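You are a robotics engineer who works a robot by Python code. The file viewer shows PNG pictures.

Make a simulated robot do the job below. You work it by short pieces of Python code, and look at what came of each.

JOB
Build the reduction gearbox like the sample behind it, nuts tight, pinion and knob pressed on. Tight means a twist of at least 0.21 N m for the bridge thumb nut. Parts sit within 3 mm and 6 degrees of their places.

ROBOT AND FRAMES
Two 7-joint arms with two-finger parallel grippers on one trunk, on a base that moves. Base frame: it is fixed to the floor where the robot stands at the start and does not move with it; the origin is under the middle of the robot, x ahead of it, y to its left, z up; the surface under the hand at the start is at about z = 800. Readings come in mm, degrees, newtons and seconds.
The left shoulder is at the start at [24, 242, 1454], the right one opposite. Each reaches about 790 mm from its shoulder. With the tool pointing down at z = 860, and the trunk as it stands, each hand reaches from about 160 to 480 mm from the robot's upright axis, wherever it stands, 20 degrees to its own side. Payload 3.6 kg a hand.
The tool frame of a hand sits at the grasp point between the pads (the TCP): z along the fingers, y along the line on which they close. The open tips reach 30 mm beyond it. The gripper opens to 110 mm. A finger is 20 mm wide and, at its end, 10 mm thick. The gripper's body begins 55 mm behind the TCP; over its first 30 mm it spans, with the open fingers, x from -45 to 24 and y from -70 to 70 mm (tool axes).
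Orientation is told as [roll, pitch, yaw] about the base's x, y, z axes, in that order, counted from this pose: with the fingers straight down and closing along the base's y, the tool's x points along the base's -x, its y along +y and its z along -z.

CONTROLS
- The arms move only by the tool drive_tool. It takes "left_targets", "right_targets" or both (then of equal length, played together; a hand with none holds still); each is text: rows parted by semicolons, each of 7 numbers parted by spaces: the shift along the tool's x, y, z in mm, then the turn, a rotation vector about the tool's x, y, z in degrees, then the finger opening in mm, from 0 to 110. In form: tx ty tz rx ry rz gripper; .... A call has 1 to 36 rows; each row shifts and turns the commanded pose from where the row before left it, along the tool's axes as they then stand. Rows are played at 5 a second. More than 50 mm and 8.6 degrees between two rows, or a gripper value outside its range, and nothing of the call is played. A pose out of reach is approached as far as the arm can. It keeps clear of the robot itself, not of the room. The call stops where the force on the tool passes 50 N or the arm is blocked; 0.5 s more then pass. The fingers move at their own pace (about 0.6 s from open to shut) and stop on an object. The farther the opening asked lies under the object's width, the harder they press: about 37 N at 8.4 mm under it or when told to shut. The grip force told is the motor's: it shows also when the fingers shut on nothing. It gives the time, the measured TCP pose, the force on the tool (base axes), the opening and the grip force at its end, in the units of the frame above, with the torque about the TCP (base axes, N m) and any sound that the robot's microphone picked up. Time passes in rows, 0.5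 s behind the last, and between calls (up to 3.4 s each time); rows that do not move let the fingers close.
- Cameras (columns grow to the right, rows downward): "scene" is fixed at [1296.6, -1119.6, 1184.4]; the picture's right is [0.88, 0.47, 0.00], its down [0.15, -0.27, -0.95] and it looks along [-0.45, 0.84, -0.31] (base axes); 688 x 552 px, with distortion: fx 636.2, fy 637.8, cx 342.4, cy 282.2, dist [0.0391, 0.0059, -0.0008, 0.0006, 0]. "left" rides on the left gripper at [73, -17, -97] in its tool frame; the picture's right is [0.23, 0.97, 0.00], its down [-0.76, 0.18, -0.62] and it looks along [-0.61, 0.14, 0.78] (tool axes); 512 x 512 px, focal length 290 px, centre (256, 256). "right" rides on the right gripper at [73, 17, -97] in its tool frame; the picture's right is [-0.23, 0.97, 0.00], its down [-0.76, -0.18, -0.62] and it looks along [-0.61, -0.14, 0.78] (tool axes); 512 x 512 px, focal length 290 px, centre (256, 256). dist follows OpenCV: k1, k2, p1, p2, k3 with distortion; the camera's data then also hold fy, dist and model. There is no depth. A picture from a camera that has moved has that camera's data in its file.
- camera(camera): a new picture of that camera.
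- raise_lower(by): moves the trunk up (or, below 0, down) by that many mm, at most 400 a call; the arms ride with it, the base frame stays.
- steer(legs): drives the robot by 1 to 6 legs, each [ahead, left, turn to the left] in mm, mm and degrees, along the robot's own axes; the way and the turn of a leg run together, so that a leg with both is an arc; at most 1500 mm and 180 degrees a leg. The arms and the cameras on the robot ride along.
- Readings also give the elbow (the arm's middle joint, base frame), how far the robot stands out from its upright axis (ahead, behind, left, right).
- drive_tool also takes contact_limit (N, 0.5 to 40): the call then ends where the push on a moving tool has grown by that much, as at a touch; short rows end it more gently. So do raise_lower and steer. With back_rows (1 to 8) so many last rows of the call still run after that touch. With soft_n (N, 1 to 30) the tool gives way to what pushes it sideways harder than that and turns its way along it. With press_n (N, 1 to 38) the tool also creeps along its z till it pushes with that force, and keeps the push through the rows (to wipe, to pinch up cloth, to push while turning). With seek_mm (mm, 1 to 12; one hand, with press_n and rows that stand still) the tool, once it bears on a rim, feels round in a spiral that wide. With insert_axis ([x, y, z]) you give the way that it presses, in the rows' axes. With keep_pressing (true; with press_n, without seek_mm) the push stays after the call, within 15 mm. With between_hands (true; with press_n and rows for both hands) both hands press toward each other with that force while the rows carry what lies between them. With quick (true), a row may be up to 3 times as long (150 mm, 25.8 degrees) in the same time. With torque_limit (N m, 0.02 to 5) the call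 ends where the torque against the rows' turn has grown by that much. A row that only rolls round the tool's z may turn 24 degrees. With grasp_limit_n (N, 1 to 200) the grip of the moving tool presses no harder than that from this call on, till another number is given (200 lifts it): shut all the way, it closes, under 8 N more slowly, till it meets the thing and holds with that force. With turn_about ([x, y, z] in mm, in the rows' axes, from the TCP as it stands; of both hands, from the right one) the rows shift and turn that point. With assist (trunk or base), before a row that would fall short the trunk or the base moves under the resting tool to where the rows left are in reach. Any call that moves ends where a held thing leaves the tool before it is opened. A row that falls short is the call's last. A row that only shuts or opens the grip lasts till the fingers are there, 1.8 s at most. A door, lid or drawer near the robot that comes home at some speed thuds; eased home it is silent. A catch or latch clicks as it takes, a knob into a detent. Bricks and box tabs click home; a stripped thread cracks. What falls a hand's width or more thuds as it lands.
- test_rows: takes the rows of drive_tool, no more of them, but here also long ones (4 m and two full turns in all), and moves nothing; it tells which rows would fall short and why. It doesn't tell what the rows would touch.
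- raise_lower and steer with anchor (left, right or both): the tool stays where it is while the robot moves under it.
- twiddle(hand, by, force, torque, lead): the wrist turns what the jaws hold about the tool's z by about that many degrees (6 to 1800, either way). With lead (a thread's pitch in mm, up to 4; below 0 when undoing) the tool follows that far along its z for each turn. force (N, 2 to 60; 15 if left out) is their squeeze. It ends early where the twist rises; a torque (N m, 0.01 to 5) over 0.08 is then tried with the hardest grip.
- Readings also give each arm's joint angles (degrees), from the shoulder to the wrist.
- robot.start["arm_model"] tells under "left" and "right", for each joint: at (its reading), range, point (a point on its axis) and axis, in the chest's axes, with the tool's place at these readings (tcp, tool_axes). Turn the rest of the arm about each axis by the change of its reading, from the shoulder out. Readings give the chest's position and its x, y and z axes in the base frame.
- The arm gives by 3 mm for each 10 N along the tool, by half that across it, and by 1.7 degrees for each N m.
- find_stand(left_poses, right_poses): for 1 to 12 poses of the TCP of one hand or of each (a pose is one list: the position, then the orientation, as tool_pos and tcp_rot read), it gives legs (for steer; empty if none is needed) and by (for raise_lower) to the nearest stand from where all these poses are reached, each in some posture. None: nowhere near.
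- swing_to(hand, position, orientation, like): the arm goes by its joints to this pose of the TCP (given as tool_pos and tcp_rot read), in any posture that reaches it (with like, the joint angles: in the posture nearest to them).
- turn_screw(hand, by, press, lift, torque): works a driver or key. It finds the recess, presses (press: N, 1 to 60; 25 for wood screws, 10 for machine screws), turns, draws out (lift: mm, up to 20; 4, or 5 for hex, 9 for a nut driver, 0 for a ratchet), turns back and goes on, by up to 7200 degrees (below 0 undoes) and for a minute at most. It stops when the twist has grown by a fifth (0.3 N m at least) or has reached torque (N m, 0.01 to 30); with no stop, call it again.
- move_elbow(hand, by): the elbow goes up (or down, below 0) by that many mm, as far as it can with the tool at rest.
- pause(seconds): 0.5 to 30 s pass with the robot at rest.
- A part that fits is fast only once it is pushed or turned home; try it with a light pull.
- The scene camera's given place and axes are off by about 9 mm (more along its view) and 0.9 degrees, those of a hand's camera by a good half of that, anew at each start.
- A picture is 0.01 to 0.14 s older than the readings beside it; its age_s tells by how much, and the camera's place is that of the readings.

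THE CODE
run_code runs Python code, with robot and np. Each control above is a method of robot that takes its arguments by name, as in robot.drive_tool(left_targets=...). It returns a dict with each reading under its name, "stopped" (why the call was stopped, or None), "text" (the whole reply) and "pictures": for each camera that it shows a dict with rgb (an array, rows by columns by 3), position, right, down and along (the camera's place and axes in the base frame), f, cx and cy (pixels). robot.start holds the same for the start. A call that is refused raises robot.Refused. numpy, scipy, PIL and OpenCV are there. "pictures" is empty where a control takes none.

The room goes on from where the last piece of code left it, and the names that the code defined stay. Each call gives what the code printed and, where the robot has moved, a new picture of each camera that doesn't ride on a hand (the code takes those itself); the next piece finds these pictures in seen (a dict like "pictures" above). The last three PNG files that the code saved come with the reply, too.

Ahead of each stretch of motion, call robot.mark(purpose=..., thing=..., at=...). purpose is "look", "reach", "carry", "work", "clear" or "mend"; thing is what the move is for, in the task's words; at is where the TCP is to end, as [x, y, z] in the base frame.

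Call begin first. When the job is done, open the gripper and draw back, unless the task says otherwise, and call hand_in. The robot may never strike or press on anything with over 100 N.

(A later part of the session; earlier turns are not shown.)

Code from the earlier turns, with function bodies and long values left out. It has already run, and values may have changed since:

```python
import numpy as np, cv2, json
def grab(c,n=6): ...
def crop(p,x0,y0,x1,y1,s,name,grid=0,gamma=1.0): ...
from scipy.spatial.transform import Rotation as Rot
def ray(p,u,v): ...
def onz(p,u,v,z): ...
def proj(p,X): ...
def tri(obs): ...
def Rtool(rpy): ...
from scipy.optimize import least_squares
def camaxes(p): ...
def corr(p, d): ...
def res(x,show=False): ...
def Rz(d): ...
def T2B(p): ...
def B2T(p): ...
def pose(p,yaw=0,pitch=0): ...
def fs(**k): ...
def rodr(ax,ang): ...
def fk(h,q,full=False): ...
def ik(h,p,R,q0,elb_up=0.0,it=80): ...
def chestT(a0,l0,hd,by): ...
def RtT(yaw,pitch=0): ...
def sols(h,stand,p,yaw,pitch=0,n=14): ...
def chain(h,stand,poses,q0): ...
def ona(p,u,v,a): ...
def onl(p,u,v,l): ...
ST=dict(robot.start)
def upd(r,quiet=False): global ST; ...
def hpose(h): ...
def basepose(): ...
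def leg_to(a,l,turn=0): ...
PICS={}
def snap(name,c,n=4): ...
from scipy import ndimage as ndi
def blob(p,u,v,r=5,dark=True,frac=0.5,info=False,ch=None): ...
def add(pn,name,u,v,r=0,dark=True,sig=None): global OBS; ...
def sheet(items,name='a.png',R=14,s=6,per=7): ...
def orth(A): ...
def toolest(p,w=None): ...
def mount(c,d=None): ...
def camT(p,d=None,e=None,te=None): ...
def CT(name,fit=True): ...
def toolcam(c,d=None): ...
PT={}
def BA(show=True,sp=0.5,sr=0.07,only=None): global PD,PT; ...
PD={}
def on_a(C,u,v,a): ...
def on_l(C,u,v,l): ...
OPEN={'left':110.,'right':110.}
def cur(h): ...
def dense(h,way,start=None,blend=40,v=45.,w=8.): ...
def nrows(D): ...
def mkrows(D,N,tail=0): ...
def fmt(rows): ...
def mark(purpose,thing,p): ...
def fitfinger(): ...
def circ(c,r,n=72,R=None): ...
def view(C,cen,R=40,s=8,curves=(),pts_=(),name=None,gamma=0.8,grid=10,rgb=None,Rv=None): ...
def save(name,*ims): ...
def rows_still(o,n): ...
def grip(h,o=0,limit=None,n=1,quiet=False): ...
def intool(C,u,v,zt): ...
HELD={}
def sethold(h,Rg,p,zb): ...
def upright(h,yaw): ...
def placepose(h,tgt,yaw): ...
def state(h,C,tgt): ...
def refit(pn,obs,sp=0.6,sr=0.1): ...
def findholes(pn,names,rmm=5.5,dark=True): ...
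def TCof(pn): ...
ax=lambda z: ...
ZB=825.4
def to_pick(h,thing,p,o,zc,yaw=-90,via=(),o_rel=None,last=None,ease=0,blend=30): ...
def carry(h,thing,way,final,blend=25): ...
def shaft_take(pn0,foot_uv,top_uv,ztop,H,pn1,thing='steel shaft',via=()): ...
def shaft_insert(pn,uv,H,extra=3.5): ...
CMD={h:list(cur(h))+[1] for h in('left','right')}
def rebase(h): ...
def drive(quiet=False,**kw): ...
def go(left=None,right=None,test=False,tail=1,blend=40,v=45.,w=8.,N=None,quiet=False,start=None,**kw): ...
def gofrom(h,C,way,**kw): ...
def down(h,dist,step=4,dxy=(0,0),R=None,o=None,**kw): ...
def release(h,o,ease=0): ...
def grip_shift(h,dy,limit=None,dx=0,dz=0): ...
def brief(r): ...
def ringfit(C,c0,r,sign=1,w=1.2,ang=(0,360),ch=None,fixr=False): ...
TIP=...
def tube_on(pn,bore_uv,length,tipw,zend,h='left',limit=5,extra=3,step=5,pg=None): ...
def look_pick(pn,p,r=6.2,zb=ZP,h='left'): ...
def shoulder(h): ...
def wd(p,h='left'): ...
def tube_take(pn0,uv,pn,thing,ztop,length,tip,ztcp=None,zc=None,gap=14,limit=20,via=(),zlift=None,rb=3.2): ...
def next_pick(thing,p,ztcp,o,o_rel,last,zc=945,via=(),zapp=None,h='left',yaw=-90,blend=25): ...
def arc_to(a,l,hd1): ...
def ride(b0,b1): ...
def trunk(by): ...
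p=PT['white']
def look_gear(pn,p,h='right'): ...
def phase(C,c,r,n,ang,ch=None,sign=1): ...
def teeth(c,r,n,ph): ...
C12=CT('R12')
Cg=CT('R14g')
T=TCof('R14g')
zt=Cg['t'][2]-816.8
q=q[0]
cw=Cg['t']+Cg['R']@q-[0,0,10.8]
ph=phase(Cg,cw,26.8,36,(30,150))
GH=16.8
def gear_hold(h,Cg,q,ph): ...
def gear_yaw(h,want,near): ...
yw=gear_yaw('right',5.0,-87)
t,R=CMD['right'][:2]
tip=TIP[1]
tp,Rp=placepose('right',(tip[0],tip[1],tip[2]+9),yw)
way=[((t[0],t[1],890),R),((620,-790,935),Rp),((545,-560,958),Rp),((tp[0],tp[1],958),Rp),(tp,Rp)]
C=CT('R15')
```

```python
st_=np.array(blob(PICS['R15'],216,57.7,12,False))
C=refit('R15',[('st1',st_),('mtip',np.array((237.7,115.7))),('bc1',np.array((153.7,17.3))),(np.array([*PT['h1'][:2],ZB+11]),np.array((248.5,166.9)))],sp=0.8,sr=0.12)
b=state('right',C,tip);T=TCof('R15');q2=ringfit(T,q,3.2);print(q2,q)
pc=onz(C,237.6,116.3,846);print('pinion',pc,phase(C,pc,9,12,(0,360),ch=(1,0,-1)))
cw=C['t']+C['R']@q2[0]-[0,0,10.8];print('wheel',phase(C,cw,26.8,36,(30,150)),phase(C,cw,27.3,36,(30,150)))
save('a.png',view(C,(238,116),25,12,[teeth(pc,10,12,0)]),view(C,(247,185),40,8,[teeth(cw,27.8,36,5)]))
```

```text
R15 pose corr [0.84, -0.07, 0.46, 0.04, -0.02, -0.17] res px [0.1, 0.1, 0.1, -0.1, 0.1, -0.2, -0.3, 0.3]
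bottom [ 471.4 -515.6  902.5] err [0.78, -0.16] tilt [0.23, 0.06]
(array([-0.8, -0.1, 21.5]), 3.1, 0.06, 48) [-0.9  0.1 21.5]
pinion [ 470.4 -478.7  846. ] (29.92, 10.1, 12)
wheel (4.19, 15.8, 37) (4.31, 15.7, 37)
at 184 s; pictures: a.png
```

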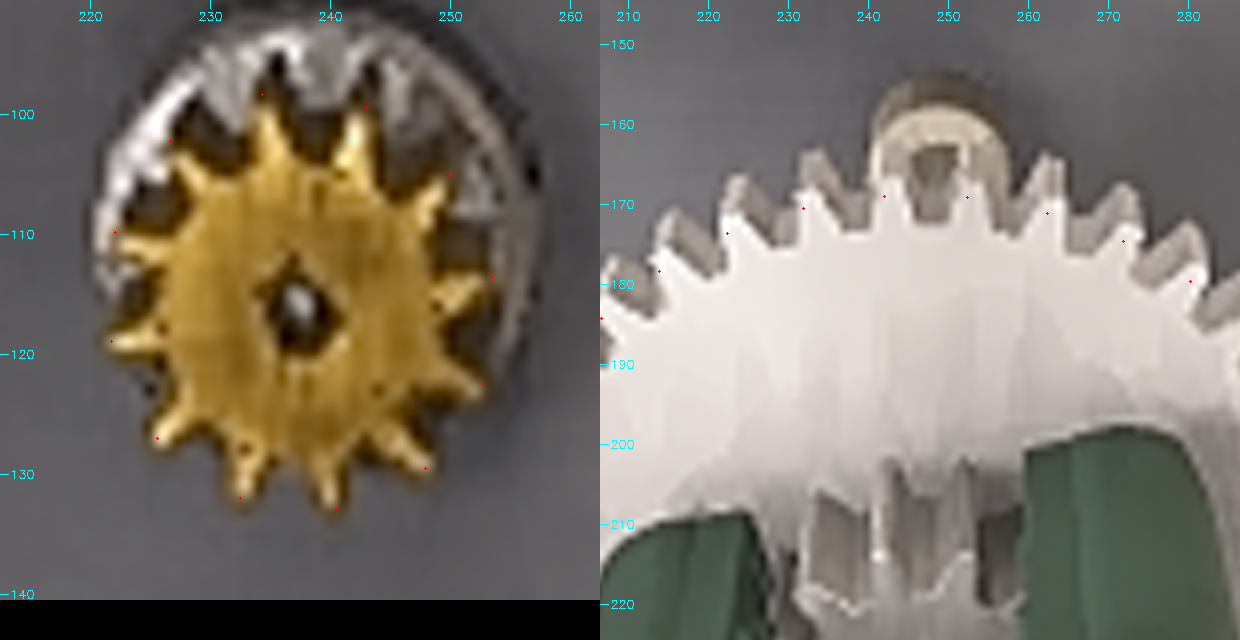

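```python
def down2(h,dist,step=5,dxy=(0,0),dyaw=0,**kw):
    R=CMD[h][1];n=int(np.ceil(abs(dist)/step));o=OPEN[h]
    rows=[list(R.T@np.array([dxy[0],dxy[1],0]))+list(R.T@np.array([0,0,dyaw]))+[o]];R=Rz(dyaw)@R
    rows+=[list(R.T@np.array([0,0,-dist/n]))+[0,0,0,o]]*n
    return drive(**{h+'_targets':fmt(rows)},**kw)
r=down2('right',b[2]-(ZB+11)+3,5,dxy=(470.4-b[0],-515.3-b[1]),dyaw=0.7,contact_limit=7)
snap('R16','right');C=CT('R16');b=state('right',C,tip)
crop(PICS['R16'],130,60,370,300,4,'b.png',20);
```

```text
t 185.3 stopped: stopped in row 5 (right hand): the force on the tool changed by as much as was asked; the 
  right T [ 469.8 -514.9  930.2] rot [  0.2   0.1 -84.6] F [-0.3  0.5 -0.4] M [0.01, -0.03, -0.01] open 15.8 g 21.9 q [68.4, 12.2, -95.0, 96.6, -146.8, 99.9, -5.0] elb [ 593.3 -776.8 1171.3]
bottom [ 470.3 -515.1  891.8] err [-0.34, 0.25] tilt [0.26, 0.05]
at 185 s; pictures: scene, b.png
```

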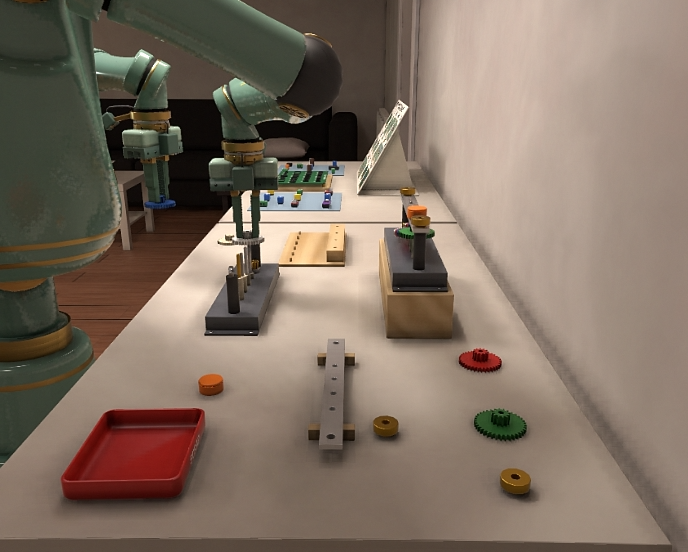

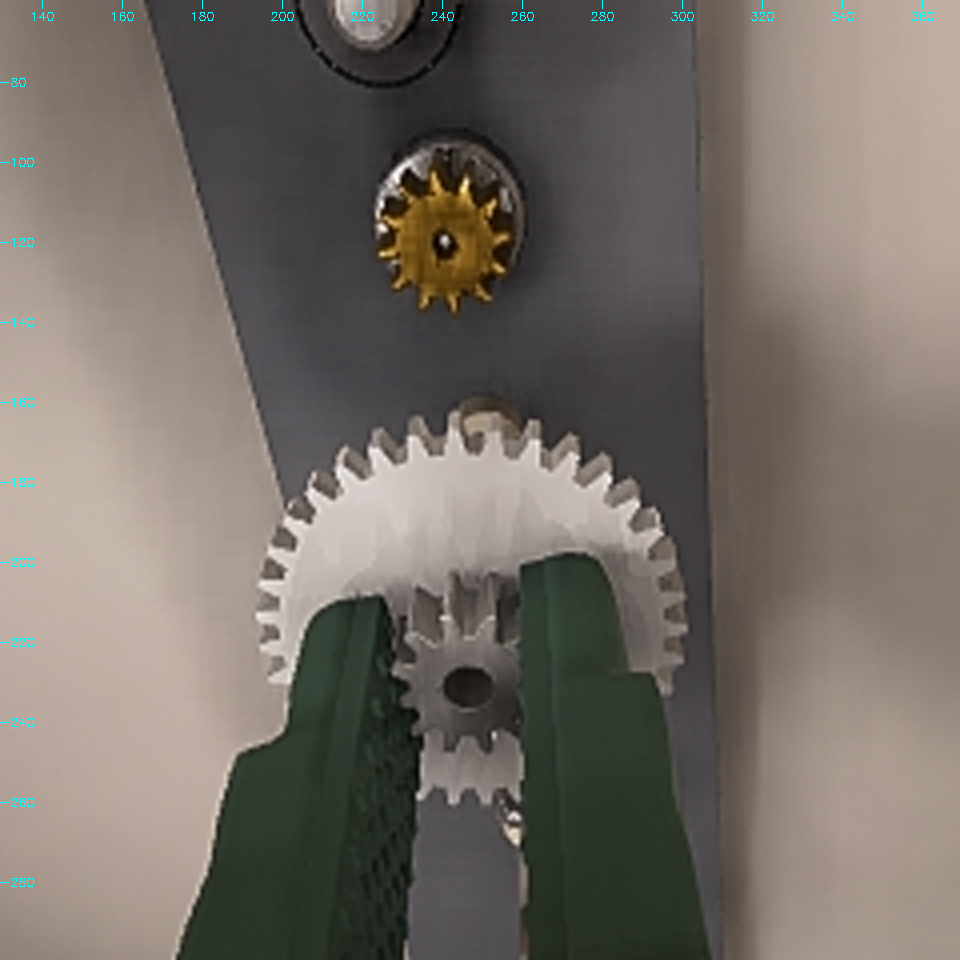

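```python
C=CT('R16');st_=np.array(blob(PICS['R16'],*proj(C,PT['st1']),13,False));mt_=np.array(blob(PICS['R16'],240.8,119.7,2.5,False))
u,v=proj(C,PT['bc1']);print(st_,mt_,u,v)
C=refit('R16',[('st1',st_),('mtip',mt_)],sp=0.8,sr=0.12);b=state('right',C,tip)
T=TCof('R16');print(ringfit(T,q,3.2))
Sx=snap('S3','scene',10);S=CT('S3')
save('a.png',view(S,(248,245),28,14,[circ(b,28),circ(tip,3)],gamma=0.8),view(C,(252,245),24,16,[],[PT['t2']],gamma=0.7))
C37=CT('L37');save('b.png',view(C37,(182,255),22,10,[],[TIP[1],TIP[2],TIP[3]],Rv=55))
```

```text
[218.9  58.9] [240.7 119.6] 152.86659394668538 15.1739917813114
R16 pose corr [-0.12, -0.57, -0.57, 0.04, 0.12, -0.06] res px [0.3, 0.1, -0.6, -0.1]
bottom [ 470.1 -515.7  891.2] err [-0.54, -0.29] tilt [0.14, 0.09]
(array([-0.9, -0.1, 21.5]), 3.13, 0.06, 48)
at 185 s; pictures: a.png, b.png
```

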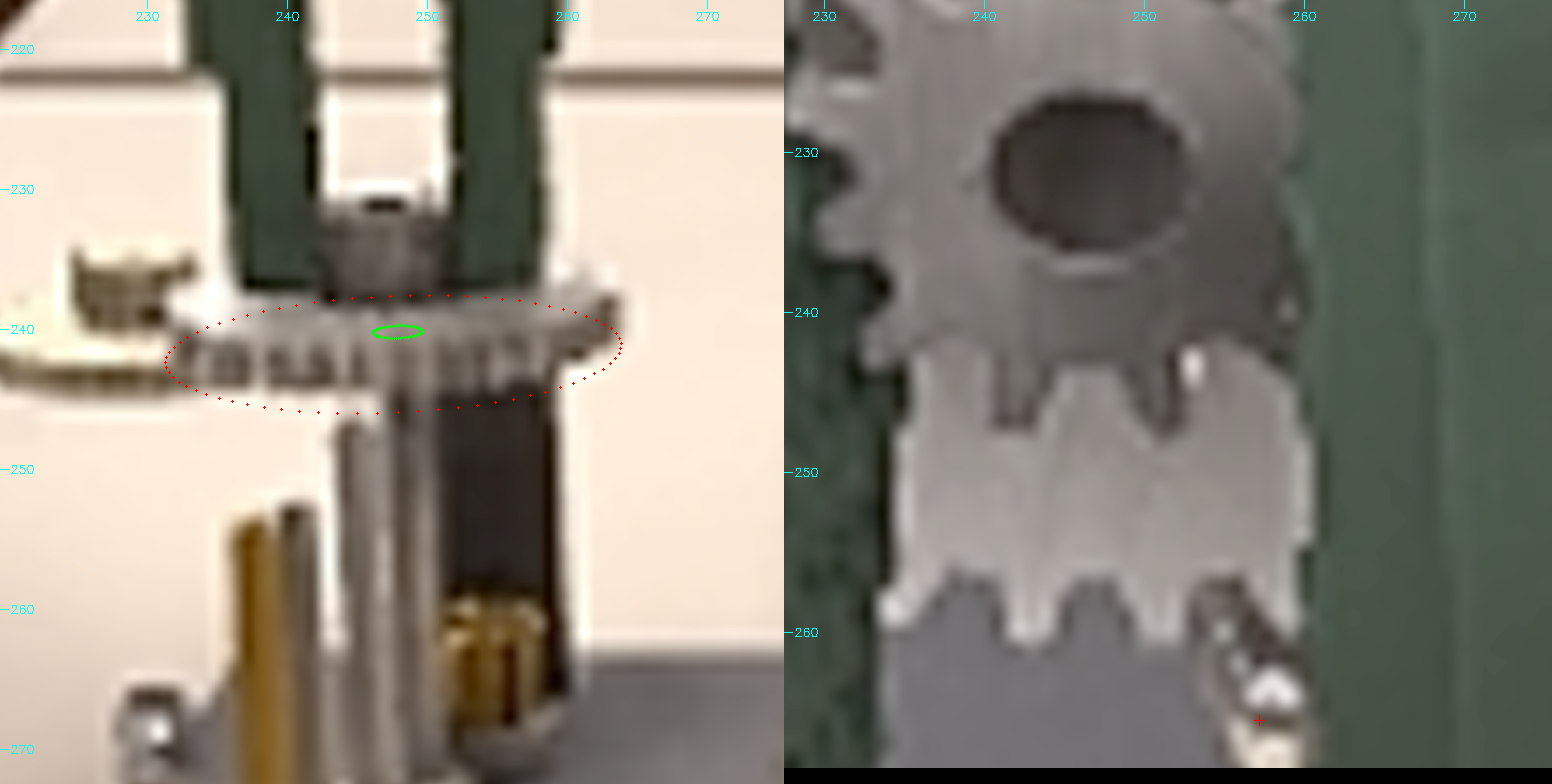

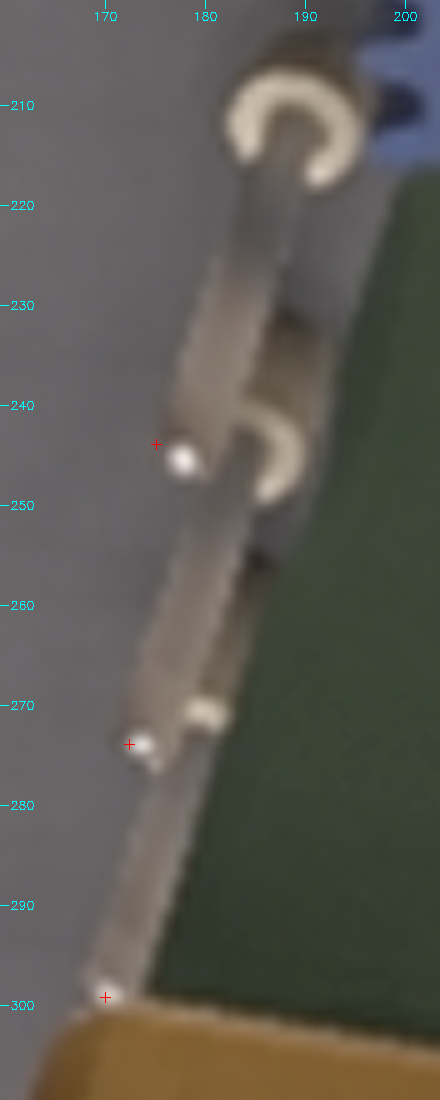

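```python
P37=PICS['L37']
C37=refit('L37',[('st1',np.array(blob(P37,182.5,171,7,False))),('scA',np.array(blob(P37,172.7,96,6,False))),('bc1',np.array((155,106.3))),('bc2',np.array((245.7,128.3)))],sp=0.8,sr=0.12)
for k,uv in((1,(177.8,245.4)),(2,(173.5,274)),(3,(170.3,298.8))): print(k,onz(C37,*uv,893.8),TIP[k])
print('t2 from R16',onz(C,258,263.8,893.8))
print('spacer1 top',onz(C37,188.7,212.8,ZB+11))
```

```text
L37 pose corr [-0.75, 0.86, -0.3, -0.01, 0.04, -0.11] res px [0.0, -0.2, -0.3, 0.4, 0.1, -1.0, 0.0, 0.4]
1 [ 472.  -515.3  893.8] [ 470.6 -515.4  893.8]
2 [ 470.6 -550.2  893.8] [ 470.7 -551.5  893.8]
3 [ 469.7 -585.3  893.8] [ 470.6 -587.2  893.8]
t2 from R16 [ 471.2 -549.5  893.8]
spacer1 top [ 470.9 -515.6  836.4]
at 185 s; pictures: none, as the robot has not moved
```

```python
TIP[1][:2]=(472.1,-515.3);TIP[2][:2]=(470.9,-549.9);TIP[3][:2]=(469.7,-585.4);TIP[4][:2]=(471.8,-623.0)
def thread(h,b,tip,foot,zend,dyaw=0,extra=3,limit=8,zin=14,step=5,**kw):
    """shift onto the tip, go zin under it, then drift to the foot's axis on the way down"""
    R=CMD[h][1];o=OPEN[h];rows=[list(R.T@np.array([tip[0]-b[0],tip[1]-b[1],0]))+list(R.T@np.array([0,0,dyaw]))+[o]];R=Rz(dyaw)@R
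    def seg(d):
        n=int(np.ceil(abs(d[2])/step));return [list(R.T@np.array(d)/n)+[0,0,0,o]]*n
    z1=tip[2]-zin;z2=max(z1-25,zend+6) if z1-zend>12 else z1
    rows+=seg([0,0,z1-b[2]])
    if z2<z1: rows+=seg([foot[0]-tip[0],foot[1]-tip[1],z2-z1])
    rows+=seg([0,0,zend-extra-z2])
    return drive(**{h+'_targets':fmt(rows)},contact_limit=limit,**kw)
mark('mend','white gear',(470.6,-515.4,875))
r=thread('right',b,TIP[1],PT['h1'],ZB+11)
snap('R17','right');C=CT('R17');b=state('right',C,PT['h1'])
crop(PICS['R17'],130,60,370,300,4,'b.png',20);
```

```text
t 188.5 stopped: 
  right T [ 470.8 -514.3  872.6] rot [  0.2   0.1 -84.6] F [-0.2 -0.4  3.3] M [-0.06, -0.0, 0.0] open 15.8 g 21.5 q [64.2, 10.2, -99.4, 88.6, -146.4, 90.6, -3.6] elb [ 579.1 -765.5 1148.8]
bottom [ 470.3 -515.   834.2] err [-0.38, 0.35] tilt [0.26, -0.01]
at 189 s; pictures: scene, b.png
```

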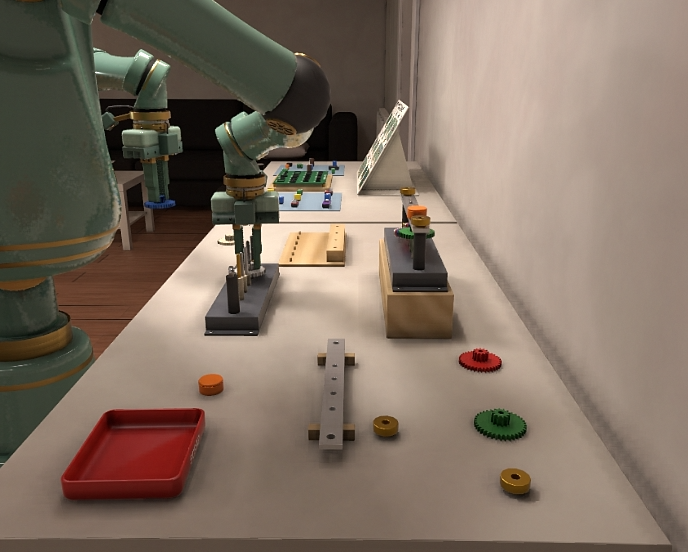

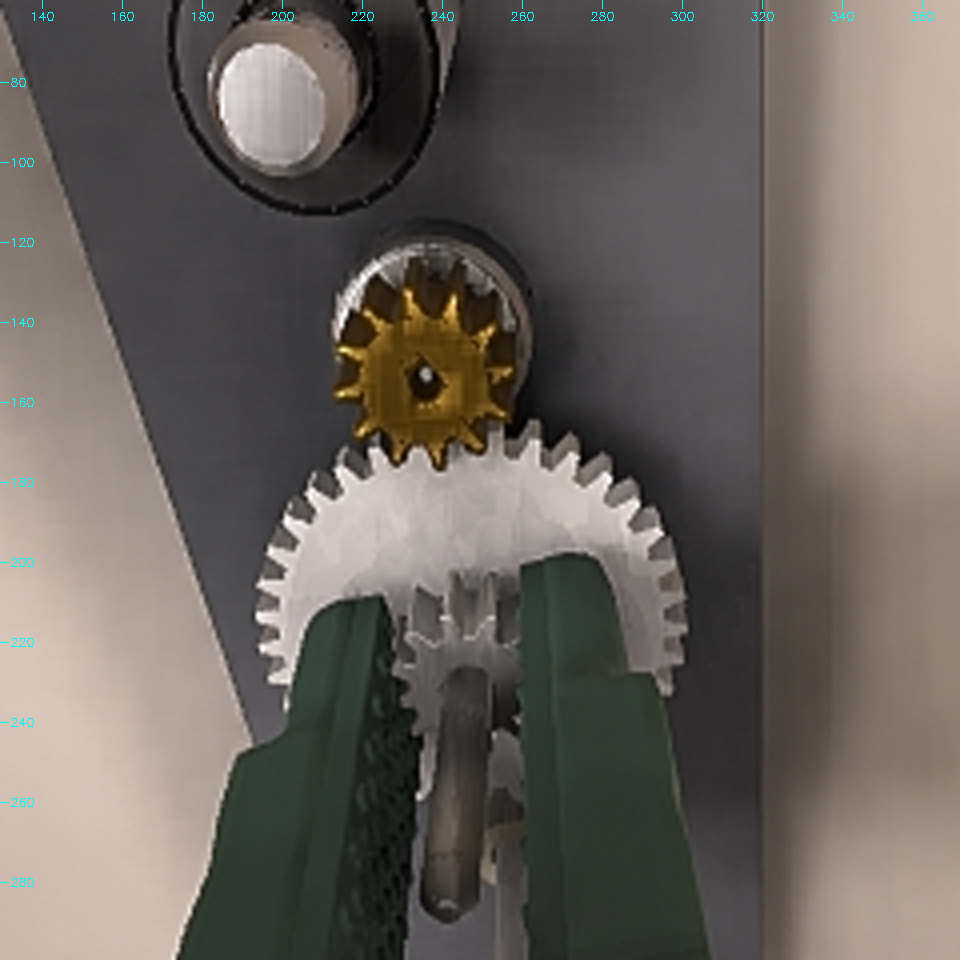

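```python
p=PT['red']
next_pick('red gear',p,840,34,30,'white gear',zc=950,via=[(550,-560,950),(660,-830,935),(800,-825,900)],zapp=872,h='right',blend=28)
C=look_gear('R18',p)
```

```text
17 every row is in reach
rows 17 t 193.0 stopped: 
  right T [ 824.3 -797.3  841.5] rot [ -0.3  -0.2 -89.9] F [-0.2  0.1  0. ] M [0.0, 0.01, -0.02] open 33.9 g 0.0 q [64.0, 44.4, -92.7, 52.1, -111.7, 69.3, -66.1] elb [ 626.4 -940.5 1180.7]
[ 823.7 -797.9  841.2] [ 0.2  2.  24.1]
at 193 s; pictures: scene, a.png
```

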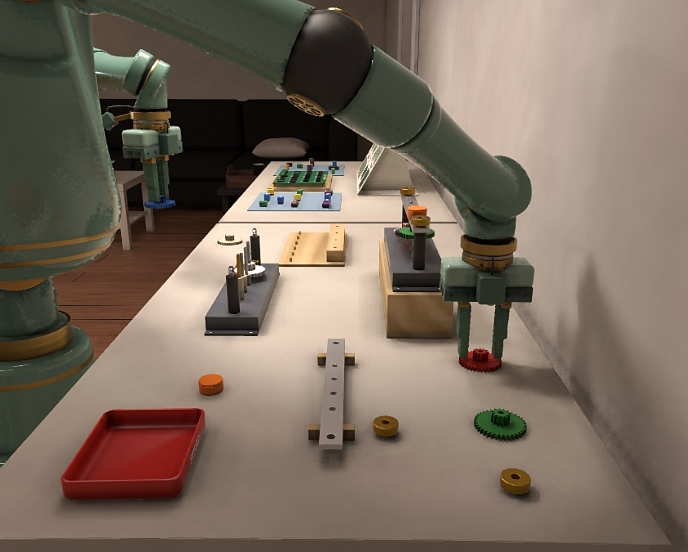

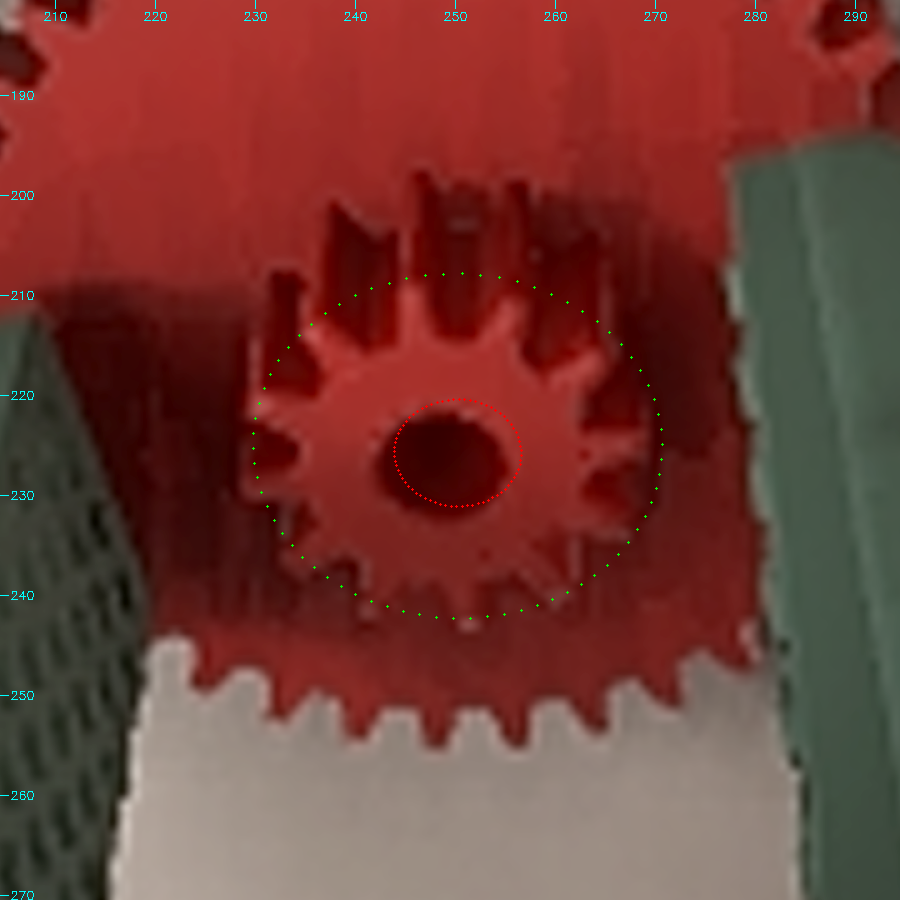

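```python
def gear_grip(pn0,uv,pn,ch,sign=1,ztcp=839,h='right'):
    C=CT(pn0);T=TCof(pn0);q=onz(T,*uv,C['t'][2]-816.8);dz=C['t'][2]-ztcp;dz=dz if dz>1.2 else 0;print(q,dz)
    grip_shift(h,q[1] if abs(q[1])>0.7 or dz else 0,25,dz=dz);assert ST[h+'_opening']>12
    snap(pn,h);Cg=CT(pn);T=TCof(pn);zt=Cg['t'][2]-816.8
    q=ringfit(T,(q[0],0,zt),3.1);print(q);q=q[0]
    cw=Cg['t']+Cg['R']@q-[0,0,10.8];ph=phase(Cg,cw,27.0,36,(30,150),ch,sign);print(ph)
    gear_hold(h,Cg,q,ph[0]);HELD[h]['q']=q
    return view(Cg,(247,205),55,6,[teeth(cw,27.8,36,ph[0]),circ(cw+[0,0,10.8],3.2)])
im=gear_grip('R18',(248.8,227),'R19g',(1,-0.5,-0.5))
yw=gear_yaw('right',3.33,-87);print(HELD['right'],yw)
t,R=CMD['right'][:2];tip=TIP[2];tp,Rp=placepose('right',(tip[0],tip[1],tip[2]+9),yw)
way=[((t[0],t[1]-3,875),R),((790,-835,905),R),((640,-815,940),Rp),((545,-585,960),Rp),((tp[0],tp[1],960),Rp),(tp,Rp)]
carry('right','red gear',way,(tip[0],tip[1],883),blend=28)
snap('R20','right');C=CT('R20');state('right',C,tip)
save('a.png',im,view(C,(240,100),100,4,[circ((*PT['h1'][:2],852),3.2),circ((470.2,-479.2,846),10.3)],[TIP[1],PT['mtip']]))
```

```text
[-0.4  1.1 24.4] 2.150706462356993
t 194.1 stopped: 
  right T [ 825.9 -798.3  839.8] rot [ -0.1  -0.2 -90.1] F [-0.  -0.9  0.8] M [-0.02, 0.03, 0.03] open 15.8 g 21.6 q [63.8, 43.8, -92.6, 50.9, -111.5, 69.0, -66.5] elb [ 626.3 -940.  1177.8]
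(array([-0.7,  0. , 22.4]), 3.26, 0.16, 48)
(4.09, 7.9, 37)
{'d': array([0., 0., 1.]), 'b': array([-0.6,  0.1, 39.2]), 'yaw0': np.float64(-89.97469062751952), 'ph': 4.09, 'q': array([-0.7,  0. , 22.4])} -90.73469062751953
15 every row is in reach
rows 15 t 197.5 stopped: 
  right T [ 470.8 -549.2  941.8] rot [ -0.1  -0.1 -91. ] F [ 1.1 -0.2  0.4] M [0.0, 0.02, -0.02] open 15.7 g 21.2 q [71.2, 18.0, -97.5, 105.8, -144.9, 99.2, 5.5] elb [ 614.7 -798.8 1179.1]
bottom [ 470.6 -550.3  902.7] err [-0.3, -0.38] tilt [-0.04, 0.15]
at 198 s; pictures: scene, a.png
```

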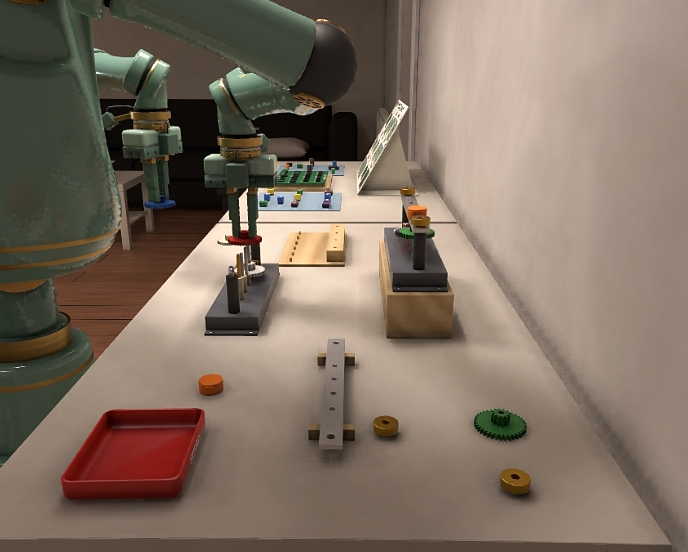

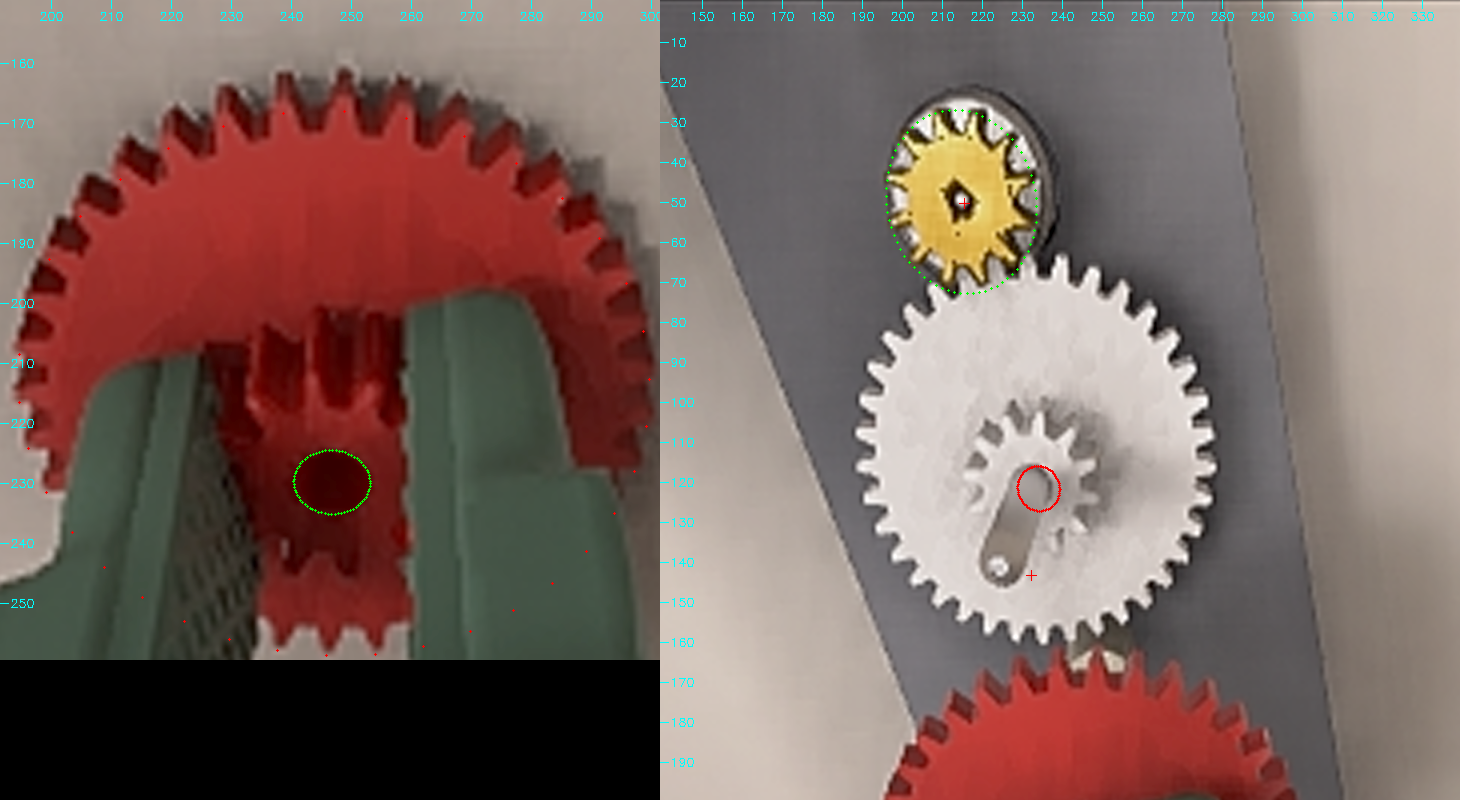

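```python
def edgepts(C,P0,P1,n=30,w=4):
    g=C['rgb'].astype(np.float32).mean(2);out=[];P0=np.array(P0,float);P1=np.array(P1,float)
    for s_ in np.linspace(0,1,n):
        X=P0+s_*(P1-P0)
        if (X-C['position'])@C['along']<30: continue
        p=proj(C,X);d=proj(C,X+(P1-P0)*0.001)-p;d/=np.linalg.norm(d);nn=np.array([-d[1],d[0]])
        if not(6<p[0]<505 and 6<p[1]<300): continue
        ts=np.linspace(-w-2,w+2,61);pr=0
        for k in(-2,-1,0,1,2):
            uv=(p+k*d+ts[:,None]*nn).astype(np.float32);pr=pr+cv2.remap(g,uv[None,:,0],uv[None,:,1],cv2.INTER_LINEAR)[0]/5
        gr=np.abs(np.gradient(pr));i=gr.argmax()
        if 8<i<52 and abs(pr[:8].mean()-pr[-8:].mean())>30 and min(pr[:8].mean(),pr[-8:].mean())>45:
            ww=np.clip(gr-0.5*gr[i],0,None);ww[np.abs(np.arange(61)-i)>8]=0;out.append(p+(ts@ww/ww.sum())*nn)
    return np.array(out)
for pn in('R15','L7','L15','R7','L37'):
    C_=CT(pn)
    for a_ in(430.6,510.3):
        E=edgepts(C_,(a_,-430,825.3),(a_,-695,825.3),60)
        if len(E)>4:
            W=np.array([onz(C_,*e,825.3) for e in E]);m=np.abs(W[:,0]-np.median(W[:,0]))<0.5;print(pn,m.sum(),'a %.2f'%np.median(W[:,0]),'l',W[m,1].mean().round(0),end=' | ')
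    print()
```

```text
R15 23 a 430.63 l -480.0 | R15 3 a 507.02 l -663.0 | 
L7 13 a 430.66 l -475.0 | L7 9 a 510.63 l -551.0 | 
L15 33 a 430.85 l -584.0 | L15 4 a 510.62 l -554.0 | 
R7 21 a 510.32 l -490.0 | 
L37 54 a 430.74 l -549.0 |
at 198 s; pictures: none, as the robot has not moved
```

```python
def refit2(pn,obs,sp=0.8,sr=0.12,lrange=(-430,-695)):
    p=PICS[pn];te=toolest(p);C=camT(p);L=[]
    for a_ in(430.7,510.5):
        E=edgepts(C,(a_,lrange[0],825.3),(a_,lrange[1],825.3),60)
        if len(E)>3:
            A=np.array([onz(C,*e,825.3)[0] for e in E]);m=(np.abs(A-a_)<2.5)
            if m.sum()>3:
                m&=np.abs(A-np.median(A[m]))<0.6
                if m.sum()>3: L.append((a_,E[m]))
    def f(e):
        C=camT(p,None,e,te);r=[(proj(C,PT[n] if isinstance(n,str) else n)-uv)/0.3 for n,uv in obs]
        for a_,E in L: r.append(np.array([onz(C,*x,825.3)[0]-a_ for x in E])/0.15/np.sqrt(len(E)/2))
        return np.concatenate(r+[e/([sp]*3+[sr]*3)])
    s=least_squares(f,np.zeros(6),loss='soft_l1',f_scale=2.);PD[pn]=s.x
    print(pn,'pose corr',np.round(s.x,2).tolist(),'res px',np.round(s.fun[:2*len(obs)]*0.3,1).tolist(),'edges',[len(E) for _,E in L]);return CT(pn)
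C=refit2('R20',[('mtip',np.array(blob(PICS['R20'],214.7,49.3,2.5,False)))]);b=state('right',C,TIP[2])
print('t1',onz(C,224.3,141,893.8))
hc=onz(C,232.6,121.2,851.8);print('hub',hc,phase(C,hc,9,12,(0,360)));wc=hc-[0,0,10.8];print(ringfit(C,wc,25.2,-1,1.5),phase(C,wc,27,36,(0,360)))
T=TCof('R20');q2=ringfit(T,HELD['right']['q'],3.1);print(q2)
cw=C['t']+C['R']@HELD['right']['q']-[0,0,10.8];print('wheel',phase(C,cw,27,36,(30,150),(1,-0.5,-0.5)),phase(C,cw-[0,0,6],27.3,36,(50,130),(1,-0.5,-0.5)))
save('a.png',view(C,(233,125),25,12,[teeth(hc,10,12,5),circ(hc,3.1)]),view(C,(247,185),40,8,[teeth(cw,27.8,36,3.33)+[0,0,0]],gamma=0.5,rgb=np.repeat(PICS['R20']['rgb'][:,:,:1],3,2)))
```

```text
R20 pose corr [0.01, -0.47, -0.38, -0.0, 0.02, -0.15] res px [0.2, -0.0] edges [33, 4]
bottom [ 470.6 -550.8  902.3] err [-0.31, -0.85] tilt [-0.06, 0.15]
t1 [ 468.8 -513.5  893.8]
hub [ 469.9 -515.2  851.8] (6.99, 7.2, 12)
(array([ 470., -515.,  841.]), 25.64, 0.44, 45) (5.12, 22.5, 36)
(array([-0.6,  0.1, 22.4]), 3.18, 0.11, 48)
wheel (2.83, 8.7, 37) (3.73, 7.0, 35)
at 198 s; pictures: a.png
```

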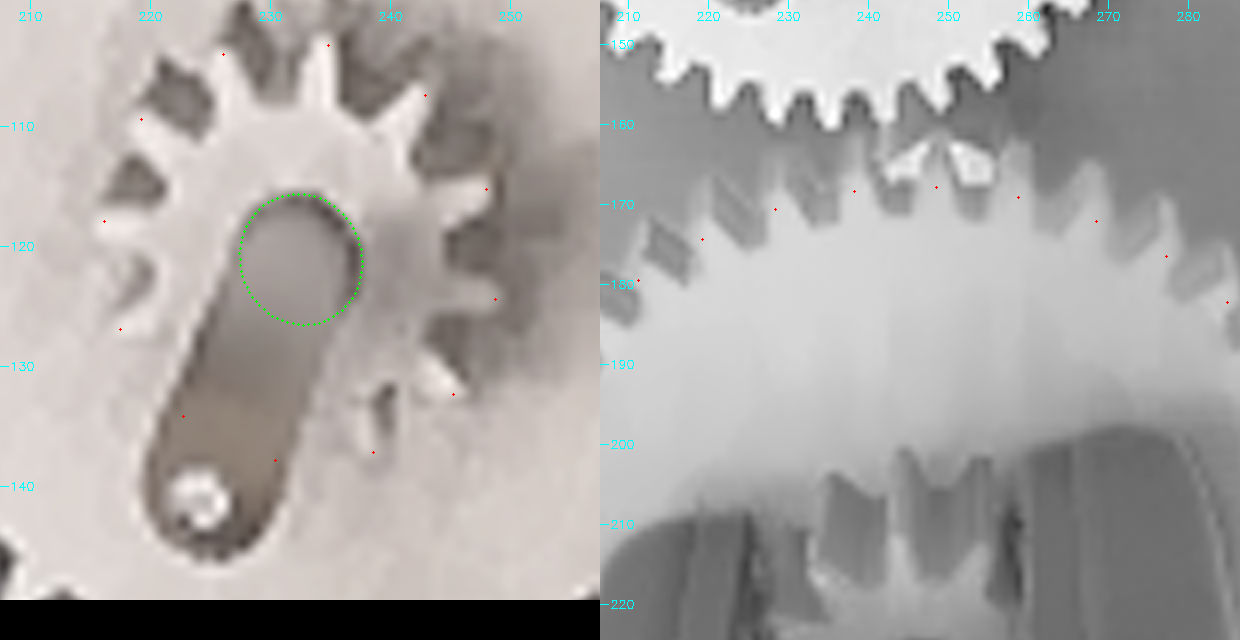

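```python
TIP[2][:2]=(471.0,-549.8)
r=thread('right',b,TIP[2],PT['h2'],ZB+19.5,dyaw=0.2)
snap('R21','right');C=CT('R21');b=state('right',C,PT['h2'])
crop(PICS['R21'],130,60,370,300,4,'b.png',20);
```

```text
t 199.1 stopped: stopped in row 5 (right hand): the force on the tool changed by as much as was asked; the 
  right T [ 472.1 -547.4  932.5] rot [ -0.3  -0.1 -90.3] F [ 0.   0.1 -0.1] M [-0.03, 0.01, 0.03] open 15.7 g 21.5 q [70.5, 17.4, -98.0, 104.2, -145.1, 98.1, 4.8] elb [ 611.4 -795.3 1176. ]
bottom [ 471.5 -548.5  893.3] err [0.87, 2.84] tilt [-0.12, 0.13]
at 199 s; pictures: scene, b.png
```

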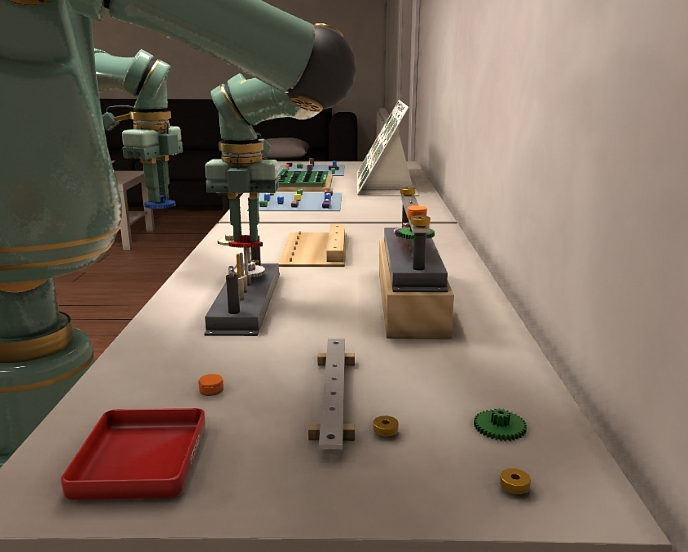

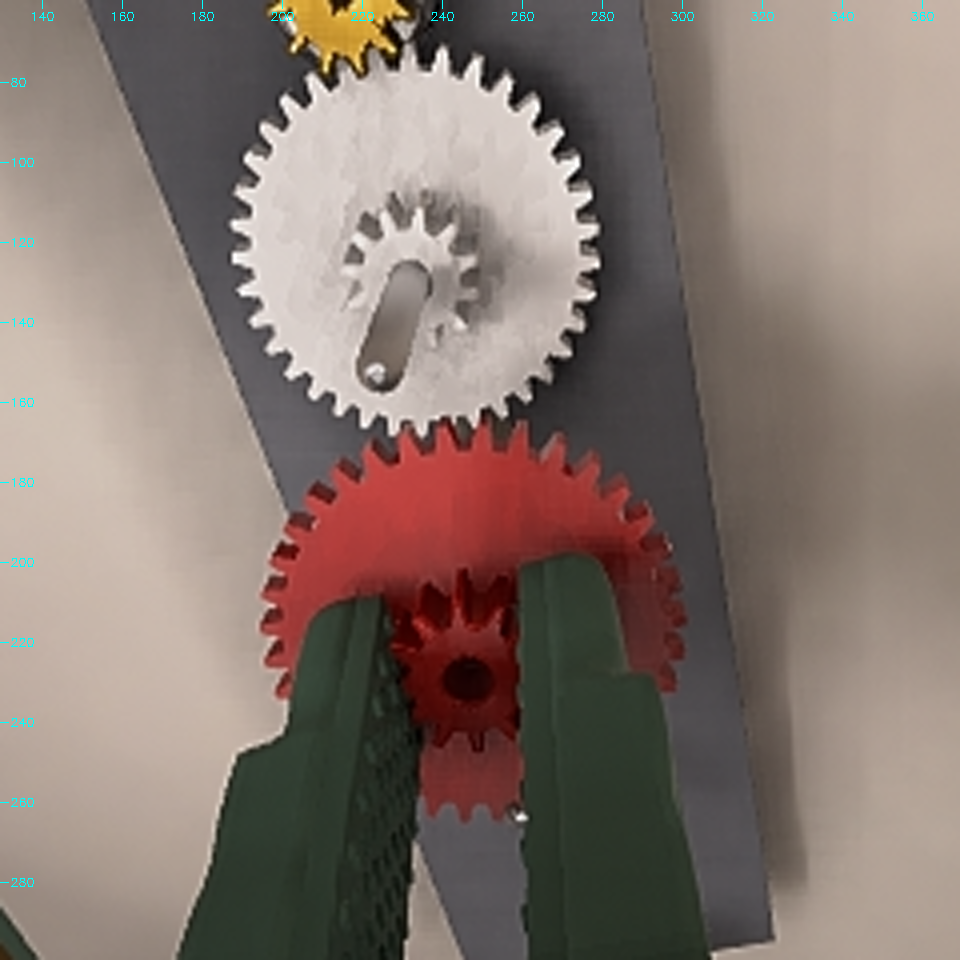

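```python
C=CT('R21');C=refit2('R21',[('mtip',np.array(blob(PICS['R21'],*proj(C,PT['mtip']),3,False)))]);b=state('right',C,TIP[2])
print('t1',onz(C,223.5,152.7,893.8),'t3',onz(C,259.3,263.3,893.8))
ims=[]
for pn in('R20','R21'):
    T=TCof(pn);q=HELD['right']['q']
    ims.append(view(T,(247,214),58,6,[circ(q,3.1),circ(q+[0,0,10.8],28.6,144),circ(q,10.3)],gamma=0.6,rgb=np.repeat(PICS[pn]['rgb'][:,:,:1],3,2)))
save('a.png',*ims)
Sx=snap('S4','scene',10);S=CT('S4')
save('b.png',view(S,(245,248),26,16,[circ(b,28.5),circ(TIP[2],3)],gamma=0.8))
```

```text
R21 pose corr [-0.1, 0.56, 0.16, 0.01, 0.04, -0.2] res px [0.3, -0.1] edges [28, 4]
bottom [ 471.4 -548.   893.4] err [0.4, 1.82] tilt [-0.16, 0.14]
t1 [ 468.8 -513.4  893.8] t3 [ 469.3 -584.6  893.8]
at 199 s; pictures: a.png, b.png
```

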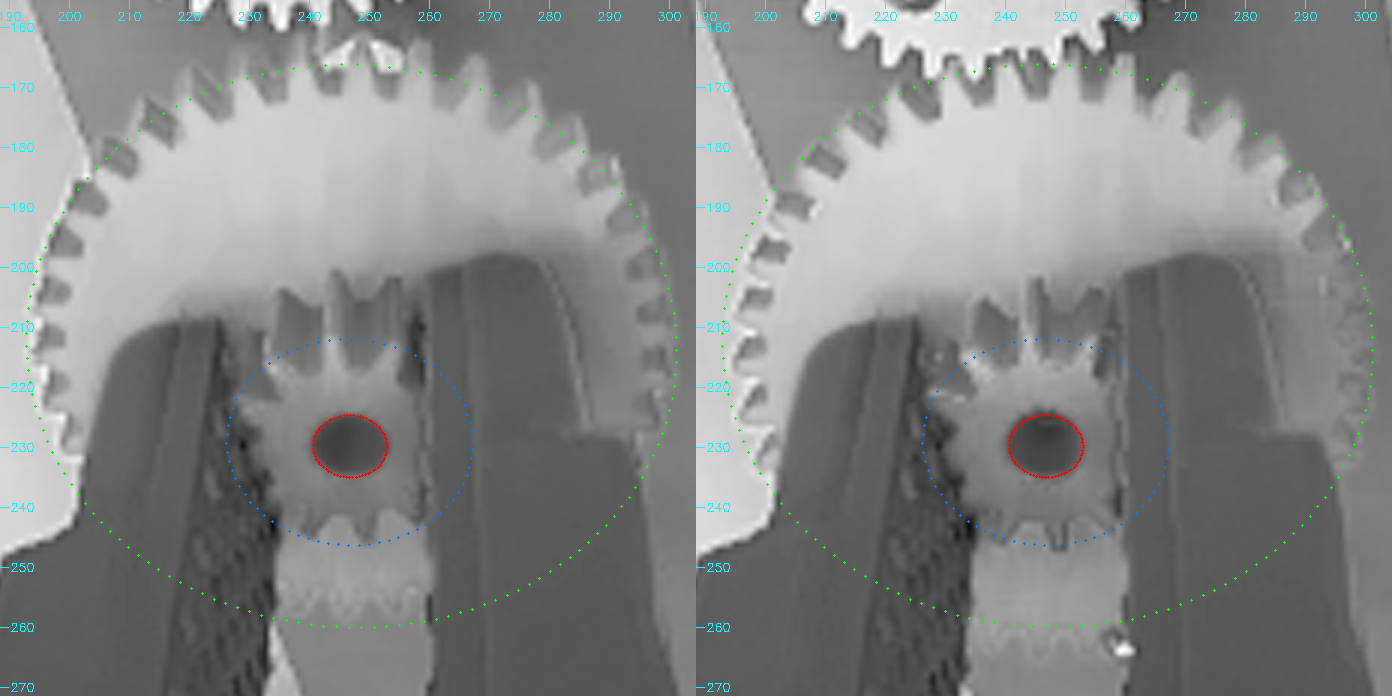

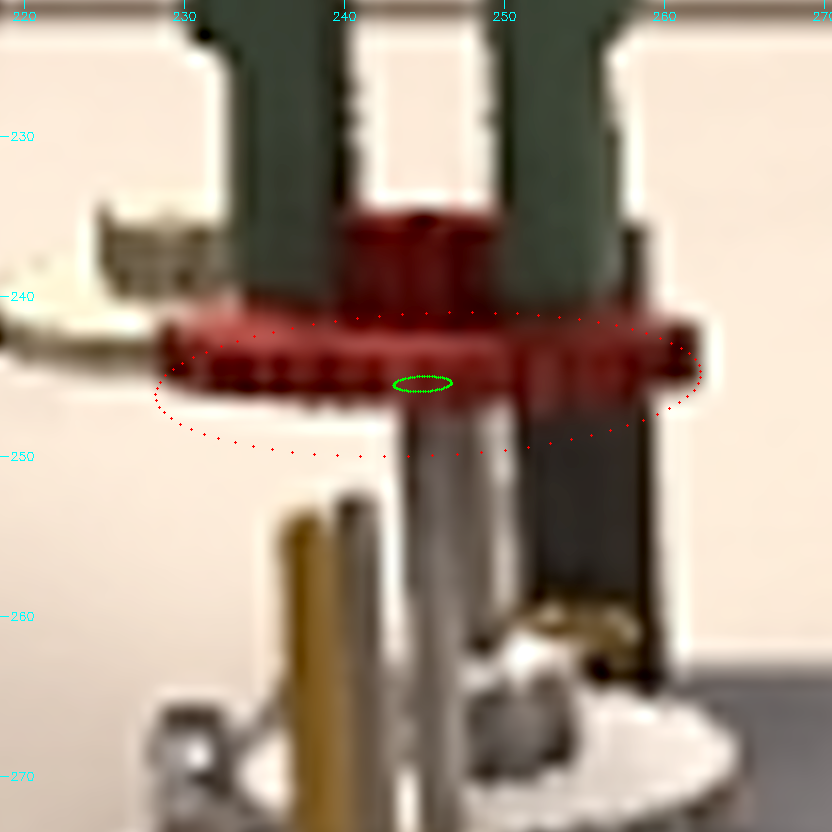

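```python
def gearfit(pn,obs,q0,ph0=None):
    """obs: (kind,uv): 'bore' centre of the top bore; 'top'/'bot' tooth tips of the wheel's top/bottom face"""
    T=TCof(pn)
    def mod(x): return np.array([x[0],q0[1],x[1]]),Rot.from_euler('y',x[2],degrees=True).as_matrix()
    def f(x):
        c,R=mod(x);r=[]
        for k,uv in obs:
            if k=='bore': r+=list((proj(T,c)-uv)/0.3)
            else:
                d=np.linalg.norm(proj(T,circ(c+R@[0,0,{'top':10.8,'bot':GH}[k]],RW,1440,R))-uv,axis=1);o,dd=ray(T,*uv);n=R[:,2];cc=c+R@[0,0,{'top':10.8,'bot':GH}[k]]
                X=o+dd*((cc-o)@n)/(dd@n);r.append((np.linalg.norm(X-cc)-RW)/0.25)
        return np.array(r+[(x[1]-q0[2])/1.5])
    s=least_squares(f,[q0[0],q0[2],0]);print(pn,np.round(s.x,2).tolist(),s.fun);return mod(s.x)
RW=28.6
print(blob(PICS['R21'],246.7,229.3,10,ch=(1,0,0)),blob(PICS['R20'],246.7,229.9,10,ch=(1,0,0)))
im=lambda pn:np.clip((PICS[pn]['rgb'].astype(float)@[1.6,-0.8,-0.8])[:,:,None].repeat(3,2)*1.3,0,255).astype(np.uint8)
save('a.png',*[view(TCof(pn),(247,258),20,15,rgb=im(pn),Rv=14,grid=5) for pn in('R20','R21')])
save('b.png',*[view(TCof(pn),(247,168),20,15,rgb=PICS[pn]['rgb'],Rv=14,grid=5) for pn in('R20','R21')])
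```

```text
(246.58119906460092, 229.46617654098765) (246.85518303584533, 229.67220723170436)
at 199 s; pictures: a.png, b.png
```

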